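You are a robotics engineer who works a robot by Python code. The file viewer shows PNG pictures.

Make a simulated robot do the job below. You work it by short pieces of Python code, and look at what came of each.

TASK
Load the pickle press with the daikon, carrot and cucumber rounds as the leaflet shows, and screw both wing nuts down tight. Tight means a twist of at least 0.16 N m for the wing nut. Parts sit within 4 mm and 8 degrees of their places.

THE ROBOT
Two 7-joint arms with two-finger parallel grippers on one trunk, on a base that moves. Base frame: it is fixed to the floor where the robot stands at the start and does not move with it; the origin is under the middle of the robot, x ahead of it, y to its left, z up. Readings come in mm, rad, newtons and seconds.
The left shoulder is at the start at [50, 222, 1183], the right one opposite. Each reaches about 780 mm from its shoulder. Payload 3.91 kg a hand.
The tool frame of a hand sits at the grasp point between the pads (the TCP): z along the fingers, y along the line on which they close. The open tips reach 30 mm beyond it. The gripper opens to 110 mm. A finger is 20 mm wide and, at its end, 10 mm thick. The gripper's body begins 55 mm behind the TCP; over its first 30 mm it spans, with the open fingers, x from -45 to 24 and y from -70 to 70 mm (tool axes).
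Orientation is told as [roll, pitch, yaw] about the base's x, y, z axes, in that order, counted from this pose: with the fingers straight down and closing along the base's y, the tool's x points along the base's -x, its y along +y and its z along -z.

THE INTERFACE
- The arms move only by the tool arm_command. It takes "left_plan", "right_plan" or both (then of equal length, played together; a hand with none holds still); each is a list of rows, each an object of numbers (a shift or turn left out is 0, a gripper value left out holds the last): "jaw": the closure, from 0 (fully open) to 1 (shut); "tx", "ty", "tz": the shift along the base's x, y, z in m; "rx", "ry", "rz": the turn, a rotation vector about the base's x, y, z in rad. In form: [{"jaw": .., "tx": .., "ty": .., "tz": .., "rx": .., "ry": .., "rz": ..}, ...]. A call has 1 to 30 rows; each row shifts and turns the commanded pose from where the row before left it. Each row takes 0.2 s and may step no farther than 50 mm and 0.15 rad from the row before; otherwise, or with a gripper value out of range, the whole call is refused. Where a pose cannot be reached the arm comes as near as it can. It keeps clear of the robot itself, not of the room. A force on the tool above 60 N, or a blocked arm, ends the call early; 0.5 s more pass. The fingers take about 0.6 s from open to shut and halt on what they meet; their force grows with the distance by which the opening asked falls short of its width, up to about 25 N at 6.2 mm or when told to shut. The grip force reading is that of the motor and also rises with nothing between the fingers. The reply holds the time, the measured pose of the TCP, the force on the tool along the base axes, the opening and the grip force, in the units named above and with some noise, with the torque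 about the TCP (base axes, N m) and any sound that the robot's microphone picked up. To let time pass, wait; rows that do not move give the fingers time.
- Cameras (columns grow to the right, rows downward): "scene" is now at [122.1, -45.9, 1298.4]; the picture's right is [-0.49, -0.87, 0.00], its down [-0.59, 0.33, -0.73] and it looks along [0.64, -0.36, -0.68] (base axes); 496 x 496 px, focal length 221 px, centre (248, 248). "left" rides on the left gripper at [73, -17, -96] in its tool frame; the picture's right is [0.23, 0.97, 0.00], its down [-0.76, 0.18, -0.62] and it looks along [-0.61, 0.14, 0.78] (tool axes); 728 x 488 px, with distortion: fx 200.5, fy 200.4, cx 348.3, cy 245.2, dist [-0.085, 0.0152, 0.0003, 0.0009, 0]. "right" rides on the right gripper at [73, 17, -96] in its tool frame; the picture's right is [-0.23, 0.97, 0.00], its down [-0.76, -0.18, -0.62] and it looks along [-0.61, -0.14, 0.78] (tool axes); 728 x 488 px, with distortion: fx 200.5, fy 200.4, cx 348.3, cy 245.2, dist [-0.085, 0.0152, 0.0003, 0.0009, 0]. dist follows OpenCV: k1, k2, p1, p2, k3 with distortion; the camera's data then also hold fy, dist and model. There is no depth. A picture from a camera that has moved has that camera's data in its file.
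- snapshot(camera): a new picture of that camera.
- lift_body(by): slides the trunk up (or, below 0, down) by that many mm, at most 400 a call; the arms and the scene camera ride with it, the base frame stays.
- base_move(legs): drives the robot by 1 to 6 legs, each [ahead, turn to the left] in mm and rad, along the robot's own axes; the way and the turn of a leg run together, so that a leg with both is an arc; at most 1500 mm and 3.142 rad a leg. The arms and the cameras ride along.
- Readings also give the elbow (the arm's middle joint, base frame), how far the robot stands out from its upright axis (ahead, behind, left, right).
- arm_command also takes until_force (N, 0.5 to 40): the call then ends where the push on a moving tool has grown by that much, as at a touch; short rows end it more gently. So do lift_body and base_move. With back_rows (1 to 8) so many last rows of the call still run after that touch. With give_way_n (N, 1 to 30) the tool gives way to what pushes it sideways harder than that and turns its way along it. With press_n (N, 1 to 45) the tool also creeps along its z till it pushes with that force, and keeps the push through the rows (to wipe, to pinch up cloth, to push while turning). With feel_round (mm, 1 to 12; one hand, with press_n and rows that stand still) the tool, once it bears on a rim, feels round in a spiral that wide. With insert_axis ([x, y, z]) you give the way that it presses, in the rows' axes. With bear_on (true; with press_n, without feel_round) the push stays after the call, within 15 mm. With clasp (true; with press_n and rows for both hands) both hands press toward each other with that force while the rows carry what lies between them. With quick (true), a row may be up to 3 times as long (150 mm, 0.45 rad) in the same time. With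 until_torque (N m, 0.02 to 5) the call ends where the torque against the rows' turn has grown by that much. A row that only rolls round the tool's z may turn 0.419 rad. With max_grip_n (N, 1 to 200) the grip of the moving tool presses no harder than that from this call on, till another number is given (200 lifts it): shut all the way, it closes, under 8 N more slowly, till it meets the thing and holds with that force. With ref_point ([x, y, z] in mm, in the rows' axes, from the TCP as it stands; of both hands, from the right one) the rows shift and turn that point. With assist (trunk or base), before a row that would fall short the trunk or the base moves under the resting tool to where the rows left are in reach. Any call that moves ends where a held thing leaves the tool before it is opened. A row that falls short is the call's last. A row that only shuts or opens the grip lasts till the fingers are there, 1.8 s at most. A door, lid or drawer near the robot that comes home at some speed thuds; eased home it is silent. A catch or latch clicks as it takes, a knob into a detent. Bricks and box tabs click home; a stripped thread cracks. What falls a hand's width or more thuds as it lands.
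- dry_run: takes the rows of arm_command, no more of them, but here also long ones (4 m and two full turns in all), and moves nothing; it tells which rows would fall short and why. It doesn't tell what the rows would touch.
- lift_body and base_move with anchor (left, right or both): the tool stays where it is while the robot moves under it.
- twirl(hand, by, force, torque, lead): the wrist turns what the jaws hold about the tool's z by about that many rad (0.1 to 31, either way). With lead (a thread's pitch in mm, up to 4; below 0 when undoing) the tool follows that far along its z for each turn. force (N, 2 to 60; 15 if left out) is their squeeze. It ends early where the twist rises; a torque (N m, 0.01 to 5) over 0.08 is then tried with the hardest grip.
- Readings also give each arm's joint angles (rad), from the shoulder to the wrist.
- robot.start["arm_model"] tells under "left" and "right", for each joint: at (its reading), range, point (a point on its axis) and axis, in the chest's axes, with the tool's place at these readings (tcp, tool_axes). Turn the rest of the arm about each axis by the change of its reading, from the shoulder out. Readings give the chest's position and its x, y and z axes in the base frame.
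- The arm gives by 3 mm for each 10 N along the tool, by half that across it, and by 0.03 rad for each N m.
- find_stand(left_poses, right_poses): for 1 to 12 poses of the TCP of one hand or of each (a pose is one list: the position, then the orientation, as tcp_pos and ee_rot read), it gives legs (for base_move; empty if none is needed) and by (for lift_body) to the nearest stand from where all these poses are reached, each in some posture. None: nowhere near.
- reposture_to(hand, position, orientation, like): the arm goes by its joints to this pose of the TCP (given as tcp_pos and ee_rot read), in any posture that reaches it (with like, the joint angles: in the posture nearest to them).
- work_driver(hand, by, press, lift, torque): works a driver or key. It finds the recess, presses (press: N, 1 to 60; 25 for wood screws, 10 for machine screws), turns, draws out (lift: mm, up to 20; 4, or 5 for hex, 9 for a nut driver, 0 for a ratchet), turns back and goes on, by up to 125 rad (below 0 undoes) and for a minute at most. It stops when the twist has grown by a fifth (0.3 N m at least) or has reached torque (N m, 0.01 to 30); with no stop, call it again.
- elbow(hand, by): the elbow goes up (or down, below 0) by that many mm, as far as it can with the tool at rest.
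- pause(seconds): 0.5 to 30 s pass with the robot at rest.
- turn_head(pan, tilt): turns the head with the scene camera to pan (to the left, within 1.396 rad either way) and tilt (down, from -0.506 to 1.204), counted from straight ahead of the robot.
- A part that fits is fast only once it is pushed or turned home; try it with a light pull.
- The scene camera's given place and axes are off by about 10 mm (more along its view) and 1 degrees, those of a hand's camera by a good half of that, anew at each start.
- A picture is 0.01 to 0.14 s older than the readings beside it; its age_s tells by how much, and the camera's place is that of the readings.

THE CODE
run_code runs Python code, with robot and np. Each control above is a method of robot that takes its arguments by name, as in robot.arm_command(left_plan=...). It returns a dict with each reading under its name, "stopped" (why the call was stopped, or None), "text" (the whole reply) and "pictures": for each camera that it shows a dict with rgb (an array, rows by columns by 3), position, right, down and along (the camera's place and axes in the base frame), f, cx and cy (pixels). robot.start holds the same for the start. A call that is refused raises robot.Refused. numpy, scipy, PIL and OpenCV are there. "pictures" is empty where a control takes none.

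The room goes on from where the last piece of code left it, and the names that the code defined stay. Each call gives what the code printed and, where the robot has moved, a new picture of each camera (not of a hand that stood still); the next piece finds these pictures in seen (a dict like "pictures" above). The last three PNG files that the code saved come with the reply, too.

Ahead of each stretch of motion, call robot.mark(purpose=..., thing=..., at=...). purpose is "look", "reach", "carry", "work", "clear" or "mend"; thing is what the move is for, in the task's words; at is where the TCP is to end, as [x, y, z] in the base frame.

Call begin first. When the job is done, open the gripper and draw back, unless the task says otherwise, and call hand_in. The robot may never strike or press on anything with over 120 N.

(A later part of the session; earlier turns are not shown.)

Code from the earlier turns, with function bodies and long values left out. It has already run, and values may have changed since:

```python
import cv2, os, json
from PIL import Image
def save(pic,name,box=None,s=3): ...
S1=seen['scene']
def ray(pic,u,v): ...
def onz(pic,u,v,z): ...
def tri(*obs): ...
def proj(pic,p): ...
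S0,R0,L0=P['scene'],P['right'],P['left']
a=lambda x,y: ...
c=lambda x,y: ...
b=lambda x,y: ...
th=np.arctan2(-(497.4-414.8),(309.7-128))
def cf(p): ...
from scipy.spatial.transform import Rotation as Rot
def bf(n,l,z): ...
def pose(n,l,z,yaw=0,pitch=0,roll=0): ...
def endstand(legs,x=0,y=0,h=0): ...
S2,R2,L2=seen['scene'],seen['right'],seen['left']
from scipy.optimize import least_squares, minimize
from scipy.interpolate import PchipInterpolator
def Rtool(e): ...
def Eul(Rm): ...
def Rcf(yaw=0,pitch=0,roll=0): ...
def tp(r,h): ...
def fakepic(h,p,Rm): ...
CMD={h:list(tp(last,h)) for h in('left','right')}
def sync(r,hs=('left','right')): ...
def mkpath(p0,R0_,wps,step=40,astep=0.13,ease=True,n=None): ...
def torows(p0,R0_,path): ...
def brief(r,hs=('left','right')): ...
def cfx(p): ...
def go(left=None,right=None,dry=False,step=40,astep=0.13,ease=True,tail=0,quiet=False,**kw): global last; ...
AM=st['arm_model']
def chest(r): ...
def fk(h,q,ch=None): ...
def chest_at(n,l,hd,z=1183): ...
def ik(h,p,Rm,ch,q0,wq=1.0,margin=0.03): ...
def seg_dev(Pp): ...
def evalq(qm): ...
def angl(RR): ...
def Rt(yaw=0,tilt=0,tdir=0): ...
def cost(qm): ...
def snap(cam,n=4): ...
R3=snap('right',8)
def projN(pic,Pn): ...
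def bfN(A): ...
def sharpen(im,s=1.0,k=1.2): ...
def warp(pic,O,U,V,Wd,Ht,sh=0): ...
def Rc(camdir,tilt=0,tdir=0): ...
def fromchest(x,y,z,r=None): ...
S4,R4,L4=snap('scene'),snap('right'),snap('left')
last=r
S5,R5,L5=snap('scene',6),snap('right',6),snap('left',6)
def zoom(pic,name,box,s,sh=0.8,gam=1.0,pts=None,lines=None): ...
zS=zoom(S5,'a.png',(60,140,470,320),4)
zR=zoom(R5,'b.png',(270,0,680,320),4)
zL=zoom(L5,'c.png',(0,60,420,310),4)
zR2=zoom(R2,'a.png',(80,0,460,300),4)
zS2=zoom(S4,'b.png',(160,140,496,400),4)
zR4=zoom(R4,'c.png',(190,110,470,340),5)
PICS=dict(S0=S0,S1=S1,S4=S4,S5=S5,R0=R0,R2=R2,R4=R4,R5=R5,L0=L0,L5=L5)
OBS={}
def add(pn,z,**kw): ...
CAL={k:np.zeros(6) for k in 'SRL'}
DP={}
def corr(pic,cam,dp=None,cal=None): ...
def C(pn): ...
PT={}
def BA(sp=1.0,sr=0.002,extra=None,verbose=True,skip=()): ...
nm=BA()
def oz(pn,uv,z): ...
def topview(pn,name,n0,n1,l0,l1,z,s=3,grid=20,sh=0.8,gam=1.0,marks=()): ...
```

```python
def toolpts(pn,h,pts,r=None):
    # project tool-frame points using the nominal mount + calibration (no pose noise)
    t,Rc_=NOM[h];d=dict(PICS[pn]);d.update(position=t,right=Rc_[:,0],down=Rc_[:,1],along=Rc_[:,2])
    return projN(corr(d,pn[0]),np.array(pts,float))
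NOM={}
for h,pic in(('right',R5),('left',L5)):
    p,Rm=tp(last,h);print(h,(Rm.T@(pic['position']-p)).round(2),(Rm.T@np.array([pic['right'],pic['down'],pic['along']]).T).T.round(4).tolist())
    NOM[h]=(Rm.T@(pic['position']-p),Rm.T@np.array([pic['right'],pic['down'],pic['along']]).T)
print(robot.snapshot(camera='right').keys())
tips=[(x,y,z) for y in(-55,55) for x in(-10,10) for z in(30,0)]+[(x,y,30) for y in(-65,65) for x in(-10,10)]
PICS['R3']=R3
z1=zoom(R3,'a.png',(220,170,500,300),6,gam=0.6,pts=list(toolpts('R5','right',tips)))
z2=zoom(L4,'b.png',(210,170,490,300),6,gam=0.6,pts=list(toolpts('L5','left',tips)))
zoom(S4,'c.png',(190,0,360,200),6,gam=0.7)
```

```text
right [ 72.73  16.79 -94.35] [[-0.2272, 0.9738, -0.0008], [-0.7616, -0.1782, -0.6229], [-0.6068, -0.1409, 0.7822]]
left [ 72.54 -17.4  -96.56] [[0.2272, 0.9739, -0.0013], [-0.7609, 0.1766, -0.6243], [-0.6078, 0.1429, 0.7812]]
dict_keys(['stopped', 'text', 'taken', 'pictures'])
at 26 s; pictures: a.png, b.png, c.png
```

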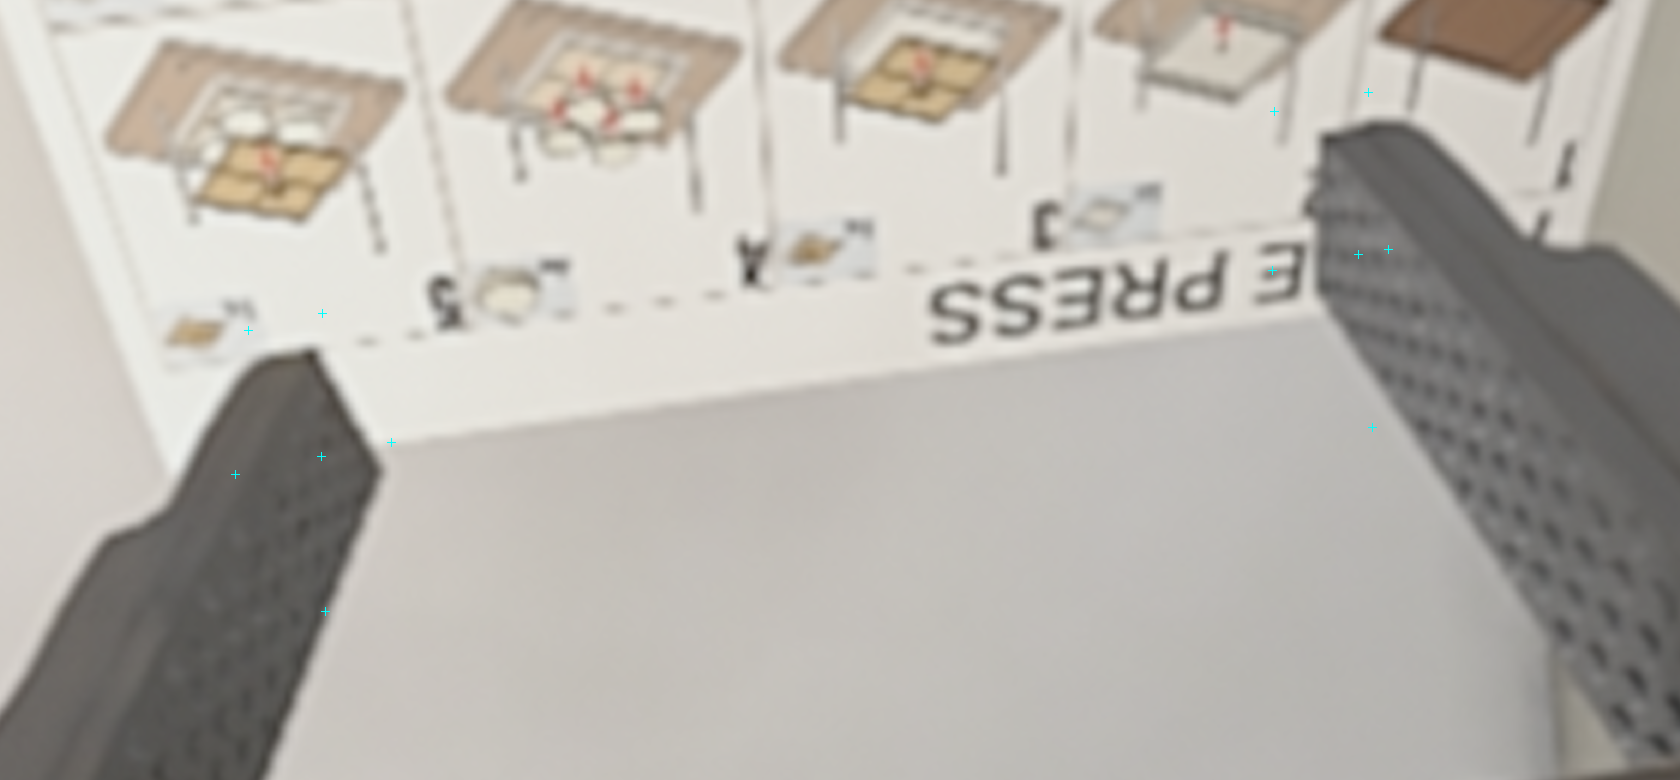

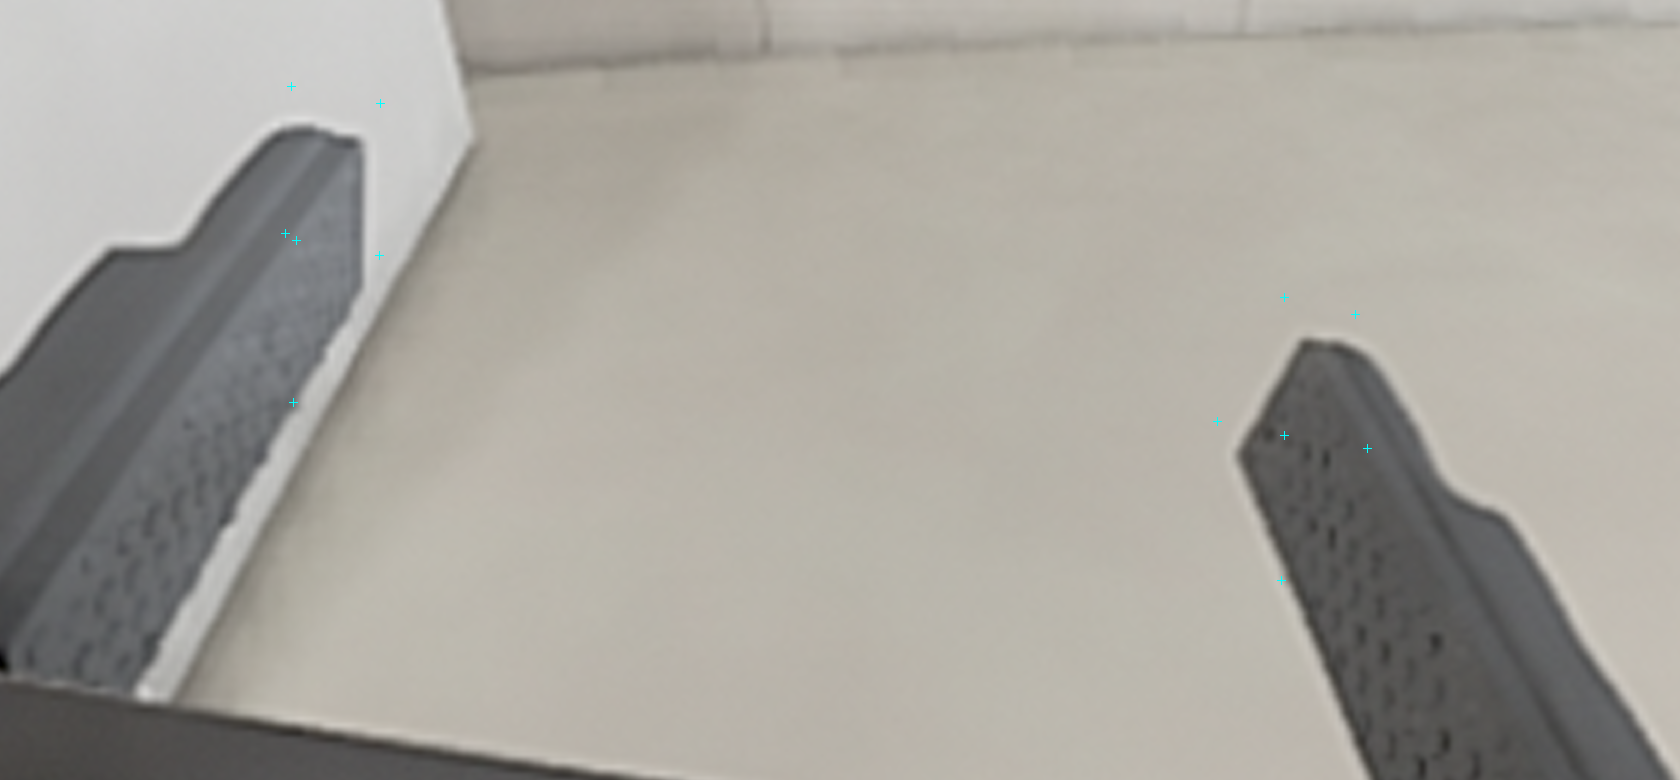

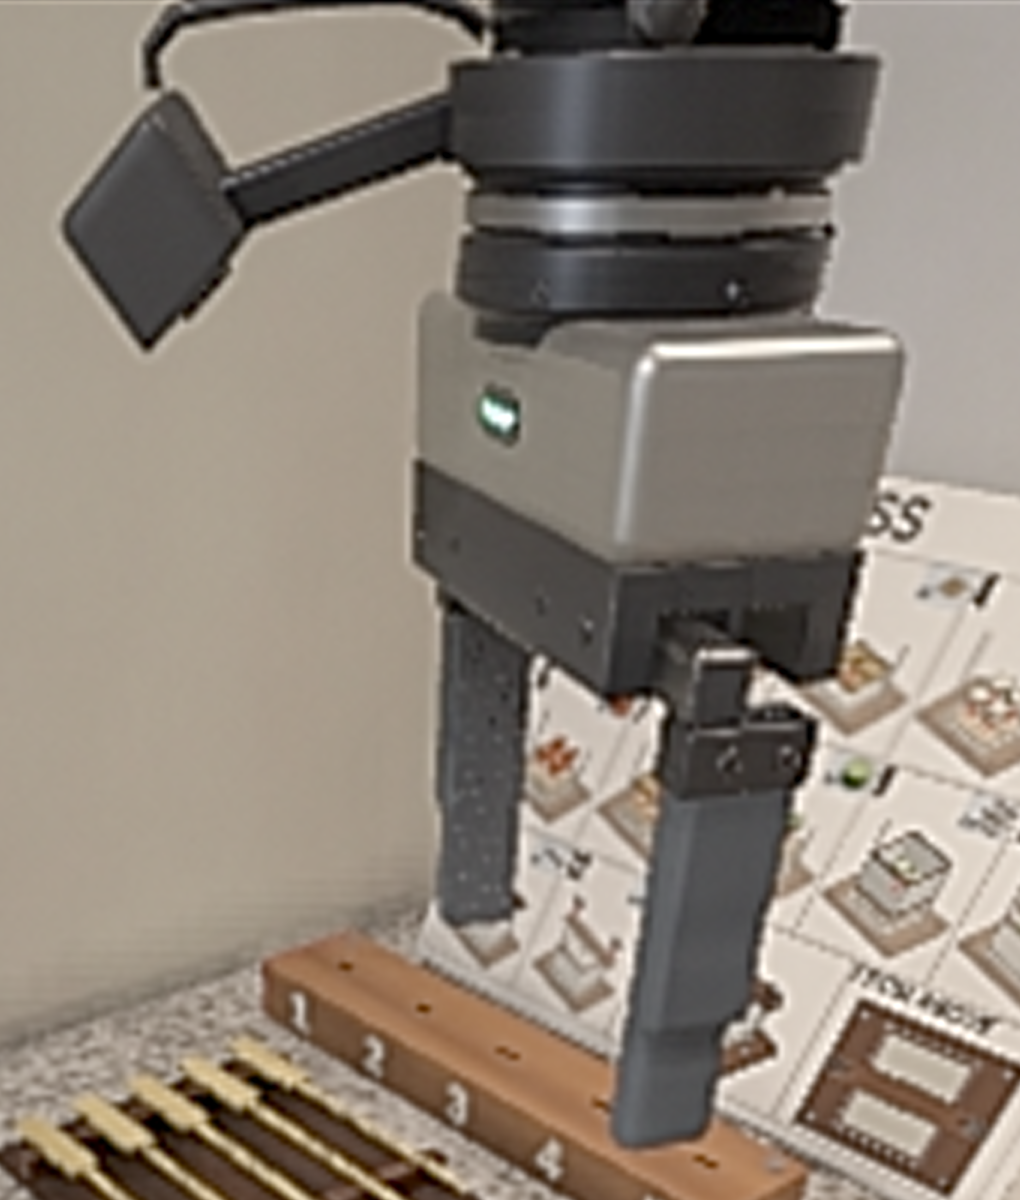

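```python
def nomcam(sg):
    al=np.array([-0.6070,-0.1415*sg,0.7820]);ri=np.array([-0.2270*sg,0.9739,0]);al/=np.linalg.norm(al);ri-=al*(ri@al);ri/=np.linalg.norm(ri)
    return np.array([73.1,17.0*sg,-95.7]),np.c_[ri,np.cross(al,ri),al]
NOM={'right':nomcam(1),'left':nomcam(-1)}
TIPOBS={'R':[(z1(313,349),1,-1),(z1(381,468),-1,-1),(z1(1323,134),1,1),(z1(1320,296),-1,1)],'L':[(z2(363,141),1,-1),(z2(363,290),-1,-1),(z2(1305,339),1,1),(z2(1238,453),-1,1)]}
def nompic(cam):
    t,Rc_=NOM['right' if cam=='R' else 'left'];d=dict(R0);d.update(position=t,right=Rc_[:,0],down=Rc_[:,1],along=Rc_[:,2]);return d
TIP=np.array([10.,55.,30.])
from scipy.sparse import lil_matrix
def BA(sp=0.8,sr=0.0015,extra=None,verbose=True,skip=(),nfev=20):
    global TIP
    cnt={}
    for p,k in OBS:
        if p not in skip: cnt[k]=cnt.get(k,0)+1
    names=sorted(k for k in cnt if cnt[k]>=2);pns=sorted({p for p,k in OBS if k in names and p not in skip})
    X0=np.array([PT[k] if k in PT else cfx(tri(*[(C(p),*OBS[(p,k)]) for p in pns if (p,k) in OBS])[0]) for k in names])
    idx={p:[i for i,k in enumerate(names) if (p,k) in OBS] for p in pns};UV={p:np.array([OBS[(p,names[i])] for i in idx[p]]) for p in pns}
    sc=np.array([1,1,1,.002,.002,.002]);o=21+6*len(pns)
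    def unpack(x): return x[:18].reshape(3,6)*sc,x[18:21],x[21:o].reshape(-1,6)*sc,x[o:].reshape(-1,3)
    def f(x,parts=False):
        cal,tip,dp,X=unpack(x);rs=[];XB=bfN(X)
        for j,p in enumerate(pns):
            rs.append((projN(corr(PICS[p],p[0],dp[j],cal['SRL'.index(p[0])]),XB[idx[p]])-UV[p]))
        for cam in 'RL':
            rs.append(projN(corr(nompic(cam),cam,None,cal['SRL'.index(cam)]),np.array([[sx*tip[0],sy*tip[1],tip[2]] for _,sx,sy in TIPOBS[cam]]))-np.array([u for u,_,_ in TIPOBS[cam]]))
        if parts: return rs
        pri=[cal[0]/[8,8,12,.014,.014,.014],cal[1]/[4,4,6,.008,.008,.008],cal[2]/[4,4,6,.008,.008,.008],(dp/[sp,sp,sp,sr,sr,sr]).ravel(),(tip-[10,55,30])/[1,0.7,1.5]]
        ex=extra(dict(zip(names,X))) if extra else []
        return np.concatenate([r_.ravel()/0.4 for r_ in rs]+pri+[np.array(ex,float)])
    x0=np.r_[(np.array([CAL[k] for k in 'SRL'])/sc).ravel(),TIP,np.array([DP.get(p,np.zeros(6))/sc for p in pns]).ravel(),X0.ravel()]
    s=least_squares(f,x0,loss='soft_l1',f_scale=2.0,max_nfev=nfev)
    cal,TIP,dp,X=unpack(s.x);cov=np.linalg.pinv(s.jac.T@s.jac);sd=np.sqrt(np.diag(cov))
    for i,k in enumerate('SRL'): CAL[k]=cal[i];print(k,cal[i][:3],np.degrees(cal[i][3:]),'sd',sd[6*i:6*i+3],np.degrees(sd[6*i+3:6*i+6]*.002))
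    print('tip',TIP,sd[18:21],'cost',s.cost)
    for j,p in enumerate(pns): DP[p]=dp[j]
    rs=f(s.x,True)
    for j,p in enumerate(pns):
        e=np.linalg.norm(rs[j],axis=1)
        if verbose: print(p,'rms',np.sqrt((e**2).mean()).round(2),'dp',dp[j][:3],np.degrees(dp[j][3:]),[(names[idx[p][i]],e[i].round(1).item()) for i in np.where(e>1.0)[0]])
    print('tipres',rs[-2].ravel(),rs[-1].ravel())
    PT.update(dict(zip(names,X)));return names
def level(X):
    ex=[]
    for grp,sd in((('sFL','sFR','sBL','sBR'),.2),(('rFL','rFR','rBL','rBR','bFL','bFR','bBR'),.3),(('blFL','blFR','blBL'),.3),(('tFL','tFR','tBL','tBR'),.3),(('rodL1','rodR1'),.3),(('barL','barR'),.3),(('slFL1','slFR1','slBL1','slBR1'),.3),(('mC_BL','mC_BR','mC_FL','mC_FR','mA_BR','mA_FL','mA_FR'),.6),(('ca1','ca2','ca3','ca4'),.3),(('cu1','cu2','cu4'),.3)):
        z=np.array([X[k][2] for k in grp if k in X]);ex+=list((z-z.mean())/sd)
    for s_ in 'LR': ex+=list((X['rod%s0'%s_]-X['rod%s1'%s_])[:2]/0.5)
    return ex
del OBS[('R5','mB_F')],OBS[('R5','mB_R')]
nm=BA(extra=level)
for k in nm:
    if k[0]!='o': print(k,PT[k].round(1),end='; ')
```

```text
S [-9.09  3.01 -4.66] [ 0.4  -0.36 -0.39] sd [1.18 1.54 1.45] [0.11 0.12 0.09]
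R [-4.   -3.91 10.48] [ 0.04 -0.09  0.19] sd [0.32 0.98 1.47] [0.09 0.1  0.08]
L [-2.   -2.76  1.76] [-0.19  0.25 -0.06] sd [0.38 1.01 1.51] [0.14 0.12 0.1 ]
tip [ 9.5  55.85 28.64] [0.14 0.41 1.53] cost 100.11326188479832
L0 rms 0.09 dp [ 0.05  0.39 -0.27] [0.02 0.   0.01] []
L5 rms 0.5 dp [-0.28 -0.26 -0.83] [-0.03  0.01  0.02] [('bFL', 1.2), ('mA_FR', 1.1)]
R0 rms 0.56 dp [0.39 0.56 0.54] [ 0.05 -0.08 -0.03] [('slBR1', 1.4)]
R2 rms 0.3 dp [-1.16 -0.51 -0.21] [-0.01  0.1  -0.01] []
R4 rms 0.15 dp [ 0.84 -0.3   0.51] [-0.06 -0.05  0.09] []
R5 rms 0.33 dp [ 0.6  -0.17  0.27] [ 0.08  0.03 -0.03] []
S0 rms 0.33 dp [-0.09 -0.29 -0.2 ] [-0.03  0.07  0.02] []
S1 rms 0.57 dp [-0.24 -0.05  0.17] [ 0.01 -0.   -0.03] []
S4 rms 0.14 dp [ 0.15  0.63 -0.14] [ 0.05 -0.02  0.03] []
S5 rms 0.42 dp [-0.35  0.03  0.11] [ 0.02 -0.01 -0.02] []
tipres [-0.07 -0.38  0.16  0.57  0.04  0.31 -0.58 -0.63] [-0.05  0.11 -0.1  -0.28  0.04 -0.15  0.07  0.52]
bBR [ 668.7 -122.2  925.9]; bFL [492.5 111.5 925.8]; bFR [ 499.  -126.4  926.1]; barL [1033.  -109.3  925.7]; barR [1039.5 -308.9  925.6]; blBL [797.6 358.9 915.5]; blFL [500.8 355.9 915.5]; blFR [503.1 137.1 915.5]; ca1 [541.6 176.6 935.8]; ca2 [685.8 249.1 935.7]; ca3 [685.9 302.9 935.8]; ca4 [755.6 319.3 935.6]; cu1 [528.6 327.4 934.7]; cu2 [611.7 317.3 934.9]; cu4 [756.5 249.6 935. ]; da1 [533.4 264.1 936.4]; lFL [ 674.  -163.6  918.2]; lFR [ 673.1 -279.   918.7]; mA_BR [928.2 -20.3 916. ]; mA_FL [808.1  95.9 915.5]; mA_FR [810.  -20.1 916.2]; mC_BL [ 615.6 -319.2  915.7]; mC_BR [ 636.6 -433.9  916.1]; mC_FL [ 503.3 -340.   915.9]; mC_FR [ 527.7 -459.1  915.6]; nutL [716.4  45.3 919.5]; pin [ 569.  -215.6  916.4]; rBL [647.6  65.5 926.1]; rBR [652.  -72.2 926. ]; rFL [509.7  61.1 926. ]; rFR [514.1 -76.6 926. ]; rodL0 [577.6  93.5 927.8]; rodL1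 [ 577.6   93.6 1068. ]; rodR0 [ 582.9 -105.2  928. ]; rodR1 [ 583.  -105.1 1067.9]; sBL [644.7  96.2 928.4]; sBR [ 650.8 -103.4  928.4]; sFL [509.5  92.4 928.4]; sFR [ 514.8 -107.   928.4]; slBL0 [954.3 -66.9 912.6]; slBL1 [954.1 -67.  988.6]; slBR1 [ 961.1 -190.9  988.5]; slFL0 [830.1 -72.1 910.3]; slFL1 [828.6 -72.  988.3]; slFR0 [ 830.3 -194.6  914.3]; slFR1 [ 836.7 -197.   988.4]; tBL [ 638.8 -150.8  927.7]; tBR [ 635.7 -285.2  927.6]; tFL [ 504.4 -148.1  927.6]; tFR [ 501.5 -282.   927.6];
at 26 s; pictures: none, as the robot has not moved
```

```python
def jac(h,q,ch):
    m=AM[h];Rm=np.eye(3);t=np.zeros(3);pts=[];axs=[]
    for i in range(7):
        a_=np.array(m['axis'][i]);a_=a_/np.linalg.norm(a_);pt=np.array(m['point'][i])
        pts.append(Rm@pt+t);axs.append(Rm@a_)
        x,y,z=a_;K=np.array([[0,-z,y],[z,0,-x],[-y,x,0]]);an=q[i]-m['at'][i]
        Ri=np.eye(3)+np.sin(an)*K+(1-np.cos(an))*K@K
        t=t+Rm@(pt-Ri@pt);Rm=Rm@Ri
    c_,A=ch;p=c_+A@(Rm@np.array(m['tcp'])+t);Rt_=A@Rm@np.array(m['tool_axes']).T
    pts=c_+np.array(pts)@A.T;axs=np.array(axs)@A.T
    return p,Rt_,pts,np.r_[np.cross(axs,p-pts).T/1000,axs.T]
def track(h,q,path,ch,sub=3,lim=0.0,mid=0.0,z0=0.35):
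    lo,hi=np.array(AM[h]['range']).T;q=np.array(q,float);out=[]
    p0,R0_,_,_=jac(h,q,ch)
    for p1,R1,*_ in path:
        for s in np.arange(1,sub+1)/sub:
            pt=p0+(p1-p0)*s;Rt_=Rot.from_rotvec(Rot.from_matrix(R1@R0_.T).as_rotvec()*s).as_matrix()@R0_
            for it in range(3):
                p,Rm,pts,J=jac(h,q,ch);e=np.r_[(pt-p)/1000,Rot.from_matrix(Rt_@Rm.T).as_rotvec()]
                Ji=J.T@np.linalg.inv(J@J.T+1e-6*np.eye(6));dq=Ji@e
                if it==0:
                    g=lim*(np.maximum(0,lo+z0-q)-np.maximum(0,q-hi+z0))+mid*((lo+hi)/2-q)
                    dq=dq+(np.eye(7)-Ji@J)@g
                q=np.clip(q+np.clip(dq,-.3,.3),lo,hi)
        p0,R0_=p1,R1;p,Rm,pts,J=jac(h,q,ch);out.append((q.copy(),pts,np.linalg.norm(p-p1)))
    return out
c0=(np.zeros(3),np.eye(3))
tests=[('right',[1.403,1.307,-0.773,1.939,-1.965,1.775,-2.206],[1.731,0.625,-1.454,1.11,-2.512,1.717,-1.836]),
('right',[1.731,0.625,-1.454,1.11,-2.512,1.717,-1.836],[2.18,0.801,-1.744,1.813,-1.098,1.731,-0.429]),
('left',[1.377,0.229,-1.288,1.436,1.347,-1.777,1.159],[1.862,0.77,-1.478,1.798,1.847,-1.805,1.072])]
for h,qa_,qb_ in tests:
    pa,Ra,_=fk(h,qa_,c0);pb,Rb,_=fk(h,qb_,c0);path=mkpath(pa,Ra,[(pb,Rb,None)]);print(h,np.array(qb_))
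    for lim,mid,z0 in((0,0,.35),(0.5,0,.35),(0.5,0,.5),(0,0.02,.35),(0,0.1,.35)): print('    ',lim,mid,z0,track(h,qa_,path,c0,3,lim,mid,z0)[-1][0])
```

```text
right [ 1.73  0.62 -1.45  1.11 -2.51  1.72 -1.84]
     0 0 0.35 [ 1.58  0.59 -1.15  1.11 -2.75  1.78 -1.96]
     0.5 0 0.35 [ 1.68  0.62 -1.36  1.11 -2.58  1.74 -1.87]
     0.5 0 0.5 [ 1.78  0.63 -1.56  1.11 -2.44  1.69 -1.8 ]
     0 0.02 0.35 [ 1.65  0.61 -1.3   1.11 -2.63  1.75 -1.89]
     0 0.1 0.35 [ 1.82  0.63 -1.62  1.11 -2.39  1.67 -1.78]
right [ 2.18  0.8  -1.74  1.81 -1.1   1.73 -0.43]
     0 0 0.35 [ 1.93  0.8  -1.42  1.81 -1.22  1.9  -0.35]
     0.5 0 0.35 [ 2.22  0.79 -1.8   1.81 -1.08  1.7  -0.44]
     0.5 0 0.5 [ 2.42  0.74 -2.06  1.81 -0.96  1.57 -0.53]
     0 0.02 0.35 [ 1.89  0.8  -1.36  1.81 -1.24  1.93 -0.34]
     0 0.1 0.35 [ 1.79  0.78 -1.24  1.81 -1.28  1.99 -0.32]
left [ 1.86  0.77 -1.48  1.8   1.85 -1.8   1.07]
     0 0 0.35 [ 1.59  0.71 -1.11  1.8   1.69 -2.01  1.12]
     0.5 0 0.35 [ 1.86  0.77 -1.48  1.8   1.85 -1.8   1.07]
     0.5 0 0.5 [ 2.03  0.77 -1.7   1.8   1.94 -1.69  1.03]
     0 0.02 0.35 [ 1.58  0.71 -1.1   1.8   1.69 -2.01  1.12]
     0 0.1 0.35 [ 1.55  0.7  -1.07  1.8   1.67 -2.01  1.12]
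at 26 s; pictures: none, as the robot has not moved
```

```python
def handboxes(h,wd):
    """list of (centre, half sizes, rotation) in the tool frame"""
    t,Rc_=NOM[h];I=np.eye(3);B=[]
    B.append((np.array([-10.5,0,-85]),np.array([34.5,58,30]),I))
    for s in(-1,1):
        B.append((np.array([0,s*(wd/2+5),20]),np.array([10,5,10]),I))
        B.append((np.array([0,s*(wd/2+7.5),-22]),np.array([12,7.5,33]),I))
    B.append((np.array([0,0,-135]),np.array([40,40,22]),I))
    B.append((t+Rc_@[0,0,-13],np.array([22,22,15]),Rc_))
    return B
def boxlines(c_,hs,Rm):
    V=np.array([[x,y,z] for x in(-1,1) for y in(-1,1) for z in(-1,1)])*hs@Rm.T+c_
    return [V[[i,j]] for i in range(8) for j in range(i) if bin(i^j).count('1')==1]
pR=S4 and None
def campose(pic,h):
    t,Rc_=NOM[h];A=np.array([pic['right'],pic['down'],pic['along']]).T;U,_,Vt=np.linalg.svd(A@Rc_.T);Rm=U@Vt
    return np.array(pic['position'])-Rm@t,Rm
p,Rm=campose(R4,'right')
Ls=[projN(C('S4'),L@Rm.T+p) for bx in handboxes('right',110) for L in boxlines(*bx)]
zoom(S4,'a.png',(190,0,360,200),6,gam=0.7,lines=Ls)
```

```text
at 26 s; pictures: a.png
```

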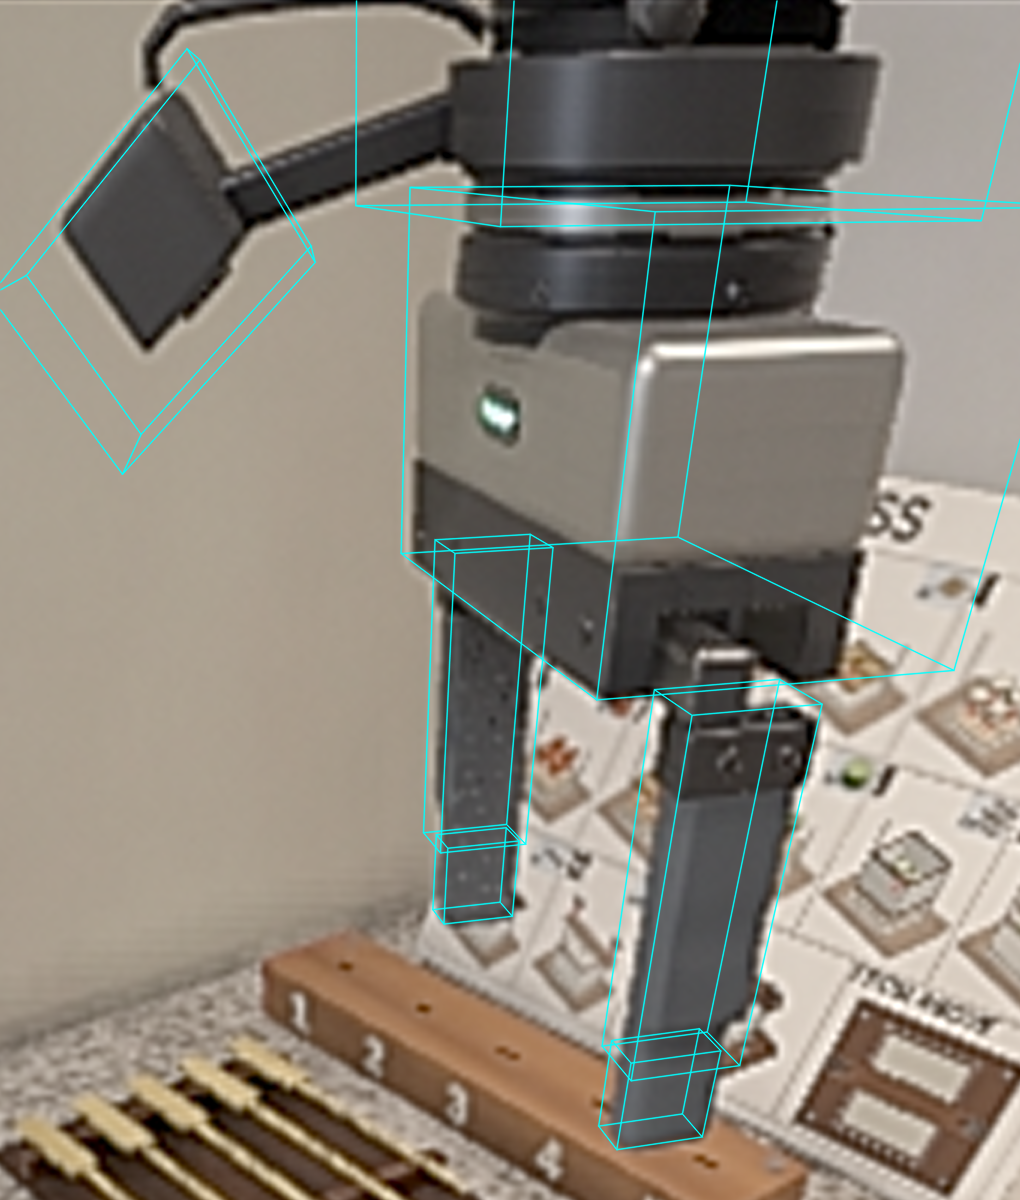

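```python
def handboxes(h,wd):
    t,Rc_=NOM[h];I=np.eye(3);B=[('body',np.array([-10.5,0,-78]),np.array([34.5,57,23]),I)]
    for s in(-1,1):
        B.append(('tip',np.array([0,s*(wd/2+5),20]),np.array([10,5,10]),I))
        B.append(('finger',np.array([0,s*(wd/2+7.5),-28]),np.array([11,7.5,38]),I))
    B.append(('flange',np.array([0,0,-128]),np.array([33,33,28]),I))
    B.append(('cam',t+Rc_@[0,0,-13],np.array([19,19,13]),Rc_))
    return B
def lin(a_,b_,n): return np.linspace(a_,b_,n)
OB={}
OB['rodL']=(lin([577.6,93.5,928],[577.6,93.5,1066],30),4)
OB['rodR']=(lin([583,-105.2,928],[583,-105.2,1066],30),4)
sl=np.array([[829,-72,988],[954,-67,988],[960,-191,988],[835,-197,988],[829,-72,988]],float)
OB['sleeve']=(np.vstack([lin(sl[i],sl[i+1],14)-[0,0,dz] for i in range(4) for dz in(0,25,50)]),1)
OB['card']=(np.array([[850+(z-911)*0.36-(l-150)*0.08,l,z] for z in np.arange(911,1215,20) for l in np.arange(148,570,20)],float),3)
OB['lidblock']=(np.array([[n,l,950] for n in(716,733,750) for l in(-205,-222,-239)],float),1)
def segd(Pn,a_,b_):
    d=b_-a_;t=np.clip((Pn-a_)@d/(d@d),0,1);return np.linalg.norm(Pn-a_-t[:,None]*d,axis=1)
SG=np.array([[x,y,z] for x in(-1,1) for y in(-1,1) for z in(-1,1)])
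Rcf_=Rot.from_euler('z',-th).as_matrix()
def clear(h,p,Rm,pts,wd):
    p=Rcf_@p;Rm=Rcf_@Rm;pts=pts@Rcf_.T;res={}
    def upd(k,d,part):
        if k not in res or d<res[k][0]: res[k]=(float(d),part)
    caps=[('upper',pts[1],pts[3],62),('fore',pts[3],pts[5],52),('elbow',pts[3],pts[3]+0.01,70)]
    for nm_,a_,b_,r_ in caps:
        for k,(Pn,ro) in OB.items(): upd(k,segd(Pn,a_,b_).min()-r_-ro,nm_)
        for e in(a_,b_):
            upd('wallR',e[1]+483-r_,nm_);upd('wallB',1080-e[0]-r_,nm_)
            if e[0]>450-r_: upd('counter',e[2]-911-r_,nm_)
    for nm_,c_,hs,Rb in handboxes(h,wd):
        cw=p+Rm@c_;Rw=Rm@Rb;V=(SG*hs)@Rw.T+cw
        for k,(Pn,ro) in OB.items(): upd(k,np.linalg.norm(np.maximum(abs((Pn-cw)@Rw)-hs,0),axis=1).min()-ro,nm_)
        upd('wallR',V[:,1].min()+483,nm_);upd('wallB',1080-V[:,0].max(),nm_)
        if nm_ not in('tip','finger'): upd('counter',V[:,2].min()-911,nm_)
    return res
def sim(h,wps,q=None,ch=None,wd=None,start=None,show=True,thr=45,step=40):
    ch=ch or chest(last);q=last[h+'_joint angles'] if q is None else q
    p0,R0_,_=fk(h,q,ch);path=mkpath(p0,R0_,wps,step);tr=track(h,q,path,ch,3,0.5,0.003,0.35);best={};w_=last[h+'_grip_width'] if wd is None else wd
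    for i,((qq,pts,e),(p,Rm,j)) in enumerate(zip(tr,path)):
        if j is not None: w_=110*(1-j)
        for k,(d,part) in clear(h,p,Rm,pts,w_).items():
            if k not in best or d<best[k][0]: best[k]=(round(d),part,i)
    if show: print(h,len(path),'rows; q',tr[-1][0],'elb',cf(tr[-1][1][3]),'maxerr',round(max(t[2] for t in tr),1),{k:v for k,v in best.items() if v[0]<thr})
    return tr[-1][0]
def tipat(n,l,z,Rm): return bf(n,l,z)-30*Rm[:,2]
def J(wd): return float(np.clip(1-wd/110,0,1))
for pn,z in(('S5',916),('R0',916)): pass
mB=np.array([oz('S5',OBS[('S5',k)],916) for k in('mB_L','mB_F','mB_R','mB_B')]);print(mB,mB.mean(0))
x,y,h_=last['robot x, y, heading']
legs=[[0,0.92],[60,0],[12,-0.59]];print(endstand(legs,x,y,h_))
ch1=chest_at(149,77,0.65)
Rg=Rc(-0.44,0.47,-0.44)
q1=sim('right',[(tipat(880,-325,1030,Rg),Rg,J(50)),(tipat(915,-344,924,Rg),Rg,J(40))],ch=ch1)
q2=sim('right',[(tipat(900,-335,1010,Rg),Rg,J(18)),(tipat(760,-250,1110,Rc(0,0.47,0)),Rc(0,0.47,0),J(18))],q=q1,ch=ch1)
```

```text
[[ 911.6 -258.2  916. ]
 [ 827.1 -326.4  916. ]
 [ 892.9 -419.7  916. ]
 [ 987.8 -354.3  916. ]] [ 904.85 -339.65  916.  ]
(array([150.,  78.]), np.float64(0.65))
right 37 rows; q [ 1.56  1.45 -1.86  0.79 -1.58  0.93  0.49] elb [ 543. -271. 1177.] maxerr 0.0 {}
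right 8 rows; q [ 1.9   1.93 -1.35  1.77 -1.79  1.68  0.41] elb [ 431. -347. 1160.] maxerr 0.0 {}
at 26 s; pictures: none, as the robot has not moved
```

```python
def mkpath(p0,R0_,wps,step=42,astep=0.135,ease=True,n=None):
    ps=[np.array(p0,float)]+[np.array(w[0],float) for w in wps];Rs=[R0_]
    for w in wps: Rs.append(Rs[-1] if w[1] is None else w[1])
    rv=np.array([Rot.from_matrix(Rm@R0_.T).as_rotvec() for Rm in Rs])
    s=[0];sts=[]
    for i in range(1,len(ps)):
        sts.append(wps[i-1][3] if len(wps[i-1])>3 else step)
        s.append(s[-1]+max(np.linalg.norm(ps[i]-ps[i-1]),300*Rot.from_matrix(Rs[i]@Rs[i-1].T).magnitude(),1e-2))
    s=np.array(s);f=PchipInterpolator(s,np.c_[np.array(ps),rv])
    ss=np.unique(np.concatenate([np.linspace(s[i],s[i+1],40) for i in range(len(s)-1)]));X=f(ss)
    seg=np.clip(np.searchsorted(s,(ss[1:]+ss[:-1])/2)-1,0,len(wps)-1);Q=Rot.from_rotvec(X[:,3:])
    cst=np.r_[0,np.cumsum(np.maximum(np.linalg.norm(np.diff(X[:,:3],axis=0),axis=1)/np.array(sts)[seg],(Q[1:]*Q[:-1].inv()).magnitude()/astep)+1e-7)]
    N=n or max(1,int(np.ceil(cst[-1]-1e-3))+(1 if ease and cst[-1]>2.5 else 0))
    while True:
        w=np.ones(N)
        if ease and N>3: w[0]=0.6;w[-1]=0.45
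        u=np.interp(np.r_[0,np.cumsum(w)]/w.sum()*cst[-1],cst,ss);Y=f(u)
        PR=[(x[:3],Rot.from_rotvec(x[3:]).as_matrix()@R0_) for x in Y]
        if all(np.linalg.norm(PR[i+1][0]-PR[i][0])<49.5 and Rot.from_matrix(PR[i+1][1]@PR[i][1].T).magnitude()<0.148 for i in range(N)): break
        N+=1
    out=[]
    for i in range(N):
        k=int(np.clip(np.searchsorted(s,u[i+1]-1e-6)-1,0,len(wps)-1))
        out.append((PR[i+1][0],PR[i+1][1],wps[k][2] if len(wps[k])>2 else None))
    return out
legs=[[0,0.92],[60,0],[12,-0.69]];print(endstand(legs,*last['robot x, y, heading']))
robot.mark(purpose="reach",thing="tray",at=bf(590,125,1170).tolist())
r=robot.base_move(legs=legs);last=r;sync(r);brief(r);print(r['robot x, y, heading'],cf([*r['robot x, y, heading'][:2],0]),r['stands out'])
```

```text
(array([150.,  78.]), np.float64(0.55))
left cf [ 414.1  448.  1131.9] rpy [0.001, 0.005, 0.548] F [0.1, 0.5, 0.6] T [-0.02, -0.02, 0.04] w 109.9 gf 0.1 q [1.859, 0.768, -1.475, 1.799, 1.847, -1.808, 1.073] elb [ 163.  573. 1250.]
right cf [ 592.1  121.1 1170.9] rpy [0.001, 0.003, -1.149] F [-1.1, 0.3, -0.5] T [0.01, -0.01, -0.01] w 109.8 gf 0.0 q [2.176, 0.803, -1.74, 1.81, -1.1, 1.731, -0.433] elb [ 569. -162. 1304.]
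t 31.9 chestz 1181.9 stopped None ['stops so far: 1']
[165.1, 5.3, 0.12] [148.  73.   0.] [470.0, 293.0, 478.0, 488.0]
at 32 s; pictures: scene, right, left
```

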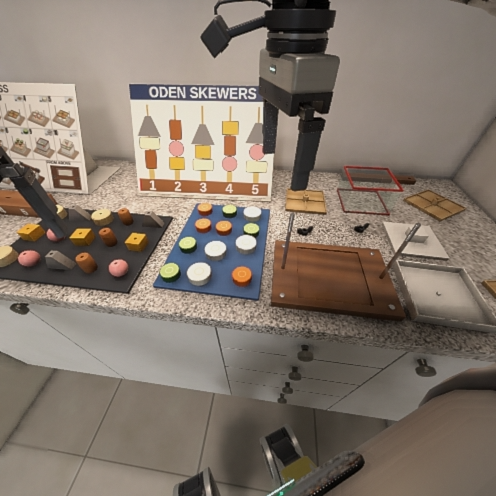

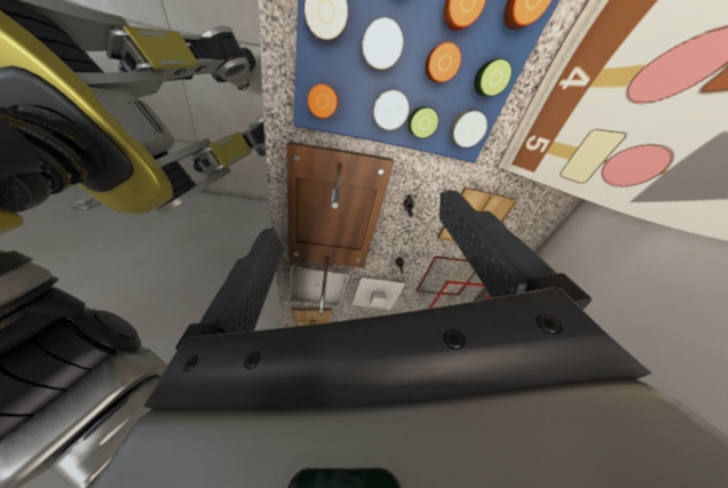

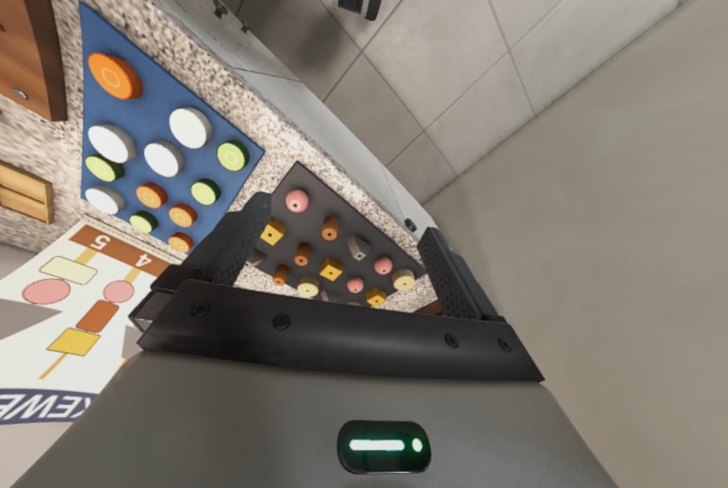

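```python
def grab(pn,n=4):
    PICS[pn]=snap({'S':'scene','R':'right','L':'left'}[pn[0]],n);return PICS[pn]
for pn in('S6','R6','L6'): grab(pn)
def resync(hs=('left','right')):
    for h in hs:
        pic=robot.snapshot(camera=h)['pictures'][h];p1,R1=campose(pic,h);p2,R2_=tp(last,h)
        CMD[h]=[(p1+p2)/2,Rot.from_matrix([R1,R2_]).mean().as_matrix()]
resync()
Rtr=Rc(np.pi/2-0.02)
w1=[(tipat(630,-150,1120,Rtr),Rtr,J(26)),(tipat(637,-218,975,Rtr),Rtr,J(26))]
q=sim('right',w1,thr=70)
q=sim('right',[(tipat(637,-218,917,Rtr),Rtr,J(3))],q=q,thr=70)
Rp=Rc(np.pi/2+0.03)
q2=sim('right',[(tipat(645,-218,975,Rtr),Rtr,J(3)),(tipat(735,-200,985,Rtr),Rtr,J(3)),(tipat(735,-10,985,Rp),Rp,J(3)),(tipat(650,-4,960,Rp),Rp,J(3))],q=q,thr=70)
q2=sim('right',[(tipat(637,-218,1090,Rtr),Rtr,J(3)),(tipat(648,-4,1090,Rp),Rp,J(3)),(tipat(650,-4,960,Rp),Rp,J(3))],q=q,thr=70)
go(right=w1,dry=True)
```

```text
right 13 rows; q [ 1.93  1.91 -1.78  1.99 -1.63  1.73 -0.92] elb [ 396. -370. 1150.] maxerr 24.8 {'rodR': (60, 'tip', 6), 'lidblock': (60, 'tip', 12), 'wallR': (43, 'elbow', 12)}
right 2 rows; q [ 1.82  1.91 -1.91  1.98 -1.69  1.52 -0.92] elb [ 393. -372. 1155.] maxerr 0.0 {'rodR': (57, 'cam', 0), 'lidblock': (55, 'body', 1), 'wallR': (41, 'elbow', 0)}
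right 13 rows; q [ 1.66  1.28 -1.68  2.   -1.56  1.54 -0.34] elb [ 543. -272. 1189.] maxerr 0.0 {'rodL': (68, 'cam', 12), 'rodR': (52, 'body', 12), 'sleeve': (61, 'finger', 6), 'lidblock': (33, 'tip', 3), 'wallR': (41, 'elbow', 0)}
right 14 rows; q [ 1.51  1.29 -1.51  2.   -1.58  1.58 -0.34] elb [ 543. -272. 1177.] maxerr 4.3 {'rodL': (68, 'cam', 13), 'rodR': (50, 'tip', 6), 'lidblock': (62, 'finger', 0), 'wallR': (41, 'elbow', 0)}
13 rows: right hand would fall short: row 8, 9, 10 (row 8: joint 1, 6 at its end (1 is at the shoulder); short by 40.0 mm and 0.017 rad; another posture of the arm reaches the last pose; with assist the robot looks for a place from which the rows are in reach)
at 32 s; pictures: scene
```

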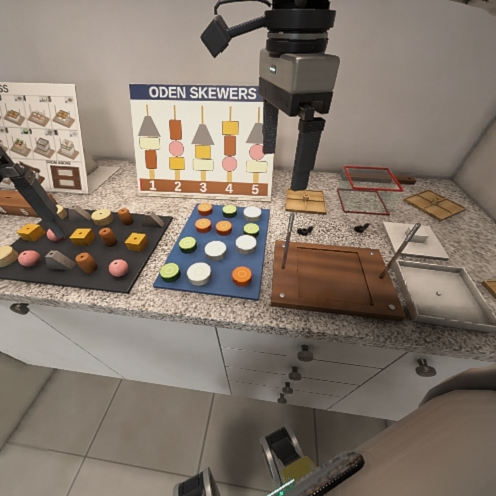

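```python
def trace(h,wps,q=None,ch=None):
    ch=ch or chest(last);q=last[h+'_joint angles'] if q is None else q
    p0,R0_,_=fk(h,q,ch);path=mkpath(p0,R0_,wps);tr=track(h,q,path,ch,3,0.5,0.003,0.35)
    for (qq,pts,e),(p,_,_) in zip(tr,path): print('  ',cf(p),qq,cf(pts[3]),round(e,1))
for via in ([(690,60,1010),(700,-110,985)],[(720,70,1000),(740,-100,985)]):
    w1=[(tipat(*via[0],Rc(1.75)),Rc(1.75),J(26)),(tipat(*via[1],Rtr),Rtr,J(26)),(tipat(637,-218,975,Rtr),Rtr,J(26))]
    q=sim('right',w1,thr=70);trace('right',w1);go(right=w1,dry=True)
```

```text
right 14 rows; q [ 1.91  1.91 -1.77  1.99 -1.62  1.73 -0.92] elb [ 396. -371. 1152.] maxerr 0.0 {'rodL': (38, 'tip', 1), 'rodR': (47, 'body', 10), 'lidblock': (40, 'tip', 11), 'wallR': (42, 'elbow', 13)}
   [ 607.  120. 1152.] [ 2.15  0.82 -1.78  1.8  -1.14  1.69 -0.45] [ 573. -164. 1298.] 0.0
   [ 630.  114. 1120.] [ 2.09  0.85 -1.83  1.78 -1.21  1.64 -0.46] [ 578. -169. 1283.] 0.0
   [ 652.  104. 1088.] [ 2.03  0.88 -1.86  1.76 -1.27  1.59 -0.48] [ 581. -176. 1268.] 0.0
   [ 673.   86. 1059.] [ 1.98  0.93 -1.89  1.74 -1.33  1.54 -0.5 ] [ 581. -188. 1253.] 0.0
   [ 691.   57. 1039.] [ 1.95  1.01 -1.92  1.73 -1.38  1.52 -0.52] [ 576. -208. 1240.] 0.0
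   [ 701.   20. 1030.] [ 1.95  1.11 -1.93  1.75 -1.41  1.53 -0.53] [ 564. -235. 1230.] 0.0
   [ 705.  -20. 1025.] [ 1.96  1.23 -1.94  1.77 -1.45  1.54 -0.56] [ 548. -262. 1220.] 0.0
   [ 705.  -60. 1020.] [ 1.97  1.34 -1.94  1.79 -1.48  1.57 -0.6 ] [ 528. -288. 1208.] 0.0
   [ 702.  -99. 1016.] [ 1.97  1.46 -1.93  1.81 -1.52  1.6  -0.66] [ 506. -311. 1196.] 0.0
   [ 691. -137. 1012.] [ 1.98  1.58 -1.91  1.85 -1.56  1.64 -0.74] [ 479. -332. 1182.] 0.0
   [ 673. -172. 1009.] [ 1.97  1.72 -1.87  1.9  -1.59  1.68 -0.81] [ 448. -351. 1167.] 0.0
   [ 649. -204. 1006.] [ 1.95  1.85 -1.82  1.96 -1.62  1.72 -0.88] [ 413. -365. 1154.] 0.0
   [ 637. -218. 1005.] [ 1.92  1.91 -1.78  1.99 -1.63  1.73 -0.92] [ 396. -370. 1151.] 0.0
14 rows: every row is in reach
right 15 rows; q [ 1.9   1.91 -1.77  1.99 -1.62  1.72 -0.92] elb [ 396. -371. 1152.] maxerr 0.0 {'rodL': (44, 'tip', 1), 'rodR': (62, 'cam', 14), 'sleeve': (61, 'finger', 9), 'lidblock': (31, 'tip', 12), 'wallR': (42, 'elbow', 14)}
   [ 609.  123. 1152.] [ 2.15  0.81 -1.78  1.79 -1.14  1.69 -0.46] [ 574. -161. 1299.] 0.0
   [ 636.  122. 1121.] [ 2.08  0.82 -1.82  1.74 -1.21  1.64 -0.49] [ 580. -160. 1284.] 0.0
   [ 663.  117. 1090.] [ 2.02  0.83 -1.86  1.69 -1.27  1.58 -0.52] [ 585. -161. 1269.] 0.0
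   [ 689.  105. 1060.] [ 1.96  0.86 -1.89  1.64 -1.32  1.54 -0.55] [ 588. -166. 1255.] 0.0
   [ 713.   83. 1035.] [ 1.91  0.9  -1.91  1.59 -1.36  1.5  -0.59] [ 588. -177. 1242.] 0.0
   [ 728.   46. 1026.] [ 1.9   0.99 -1.92  1.58 -1.39  1.5  -0.61] [ 580. -201. 1234.] 0.0
   [ 737.    6. 1022.] [ 1.91  1.09 -1.93  1.59 -1.42  1.51 -0.63] [ 569. -228. 1227.] 0.0
   [ 742.  -35. 1019.] [ 1.92  1.19 -1.94  1.6  -1.45  1.53 -0.67] [ 554. -254. 1219.] 0.0
   [ 743.  -76. 1017.] [ 1.93  1.3  -1.93  1.61 -1.48  1.55 -0.72] [ 537. -278. 1210.] 0.0
   [ 734. -116. 1013.] [ 1.95  1.42 -1.92  1.66 -1.51  1.58 -0.78] [ 514. -303. 1199.] 0.0
   [ 713. -151. 1010.] [ 1.96  1.56 -1.9   1.74 -1.56  1.62 -0.82] [ 485. -328. 1185.] 0.0
   [ 685. -182. 1008.] [ 1.96  1.7  -1.87  1.84 -1.59  1.67 -0.86] [ 451. -349. 1169.] 0.0
   [ 652. -208. 1006.] [ 1.95  1.85 -1.82  1.94 -1.62  1.72 -0.9 ] [ 414. -365. 1155.] 0.0
   [ 637. -218. 1005.] [ 1.91  1.91 -1.77  1.99 -1.62  1.73 -0.92] [ 396. -370. 1151.] 0.0
15 rows: every row is in reach
at 32 s; pictures: scene
```

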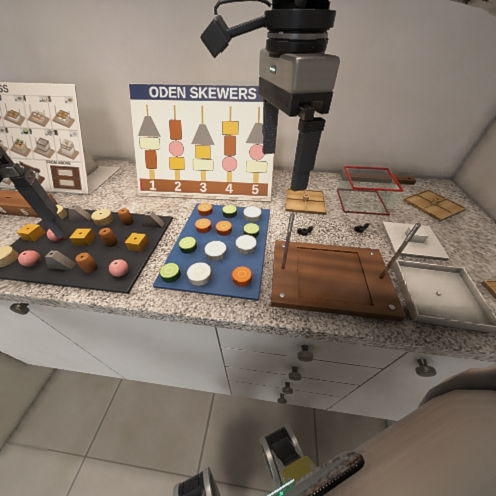

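```python
robot.mark(purpose="reach",thing="tray",at=tipat(637,-218,917,Rtr).tolist())
go(right=[(tipat(712,80,1010,Rc(1.75)),Rc(1.75),J(26)),(tipat(730,10,990,Rc(1.62)),Rc(1.62),J(26))]);grab('R7')
go(right=[(tipat(722,-110,985,Rtr),Rtr,J(26)),(tipat(637,-218,970,Rtr),Rtr,J(26))]);grab('R8');grab('S8')
print(cfx(CMD['right'][0]),cfx(campose(PICS['R8'],'right')[0]))
z7=zoom(PICS['R7'],'a.png',(0,0,728,330),2.3)
z8=zoom(PICS['R8'],'b.png',(60,0,620,330),3)
```

```text
right cf [ 731.2   10.8 1019.4] rpy [-0.006, 0.0, -1.521] F [0.9, 0.0, -0.6] T [0.02, 0.03, 0.0] w 26.4 gf 0.0 q [1.89, 1.091, -1.92, 1.611, -1.422, 1.503, -0.585] elb [ 568. -225. 1225.]
t 34.1 chestz 1184.0 stopped None ["right joints allow a turn about the tool's z of: [3.491, -2.443]", 'stops so far: 1']
right cf [ 638.6 -218.7  998.8] rpy [0.0, -0.003, -1.59] F [0.3, 0.1, 0.3] T [-0.04, 0.0, -0.01] w 26.4 gf 0.0 q [2.03, 1.913, -1.88, 1.974, -1.662, 1.749, -0.929] elb [ 396. -366. 1142.]
t 36.3 chestz 1183.6 stopped None ["right joints allow a turn about the tool's z of: [3.84, -2.094]", 'stops so far: 1']
[ 637. -218. 1000.] [ 639.5  -219.35 1000.02]
at 36 s; pictures: scene, right, a.png, b.png
```

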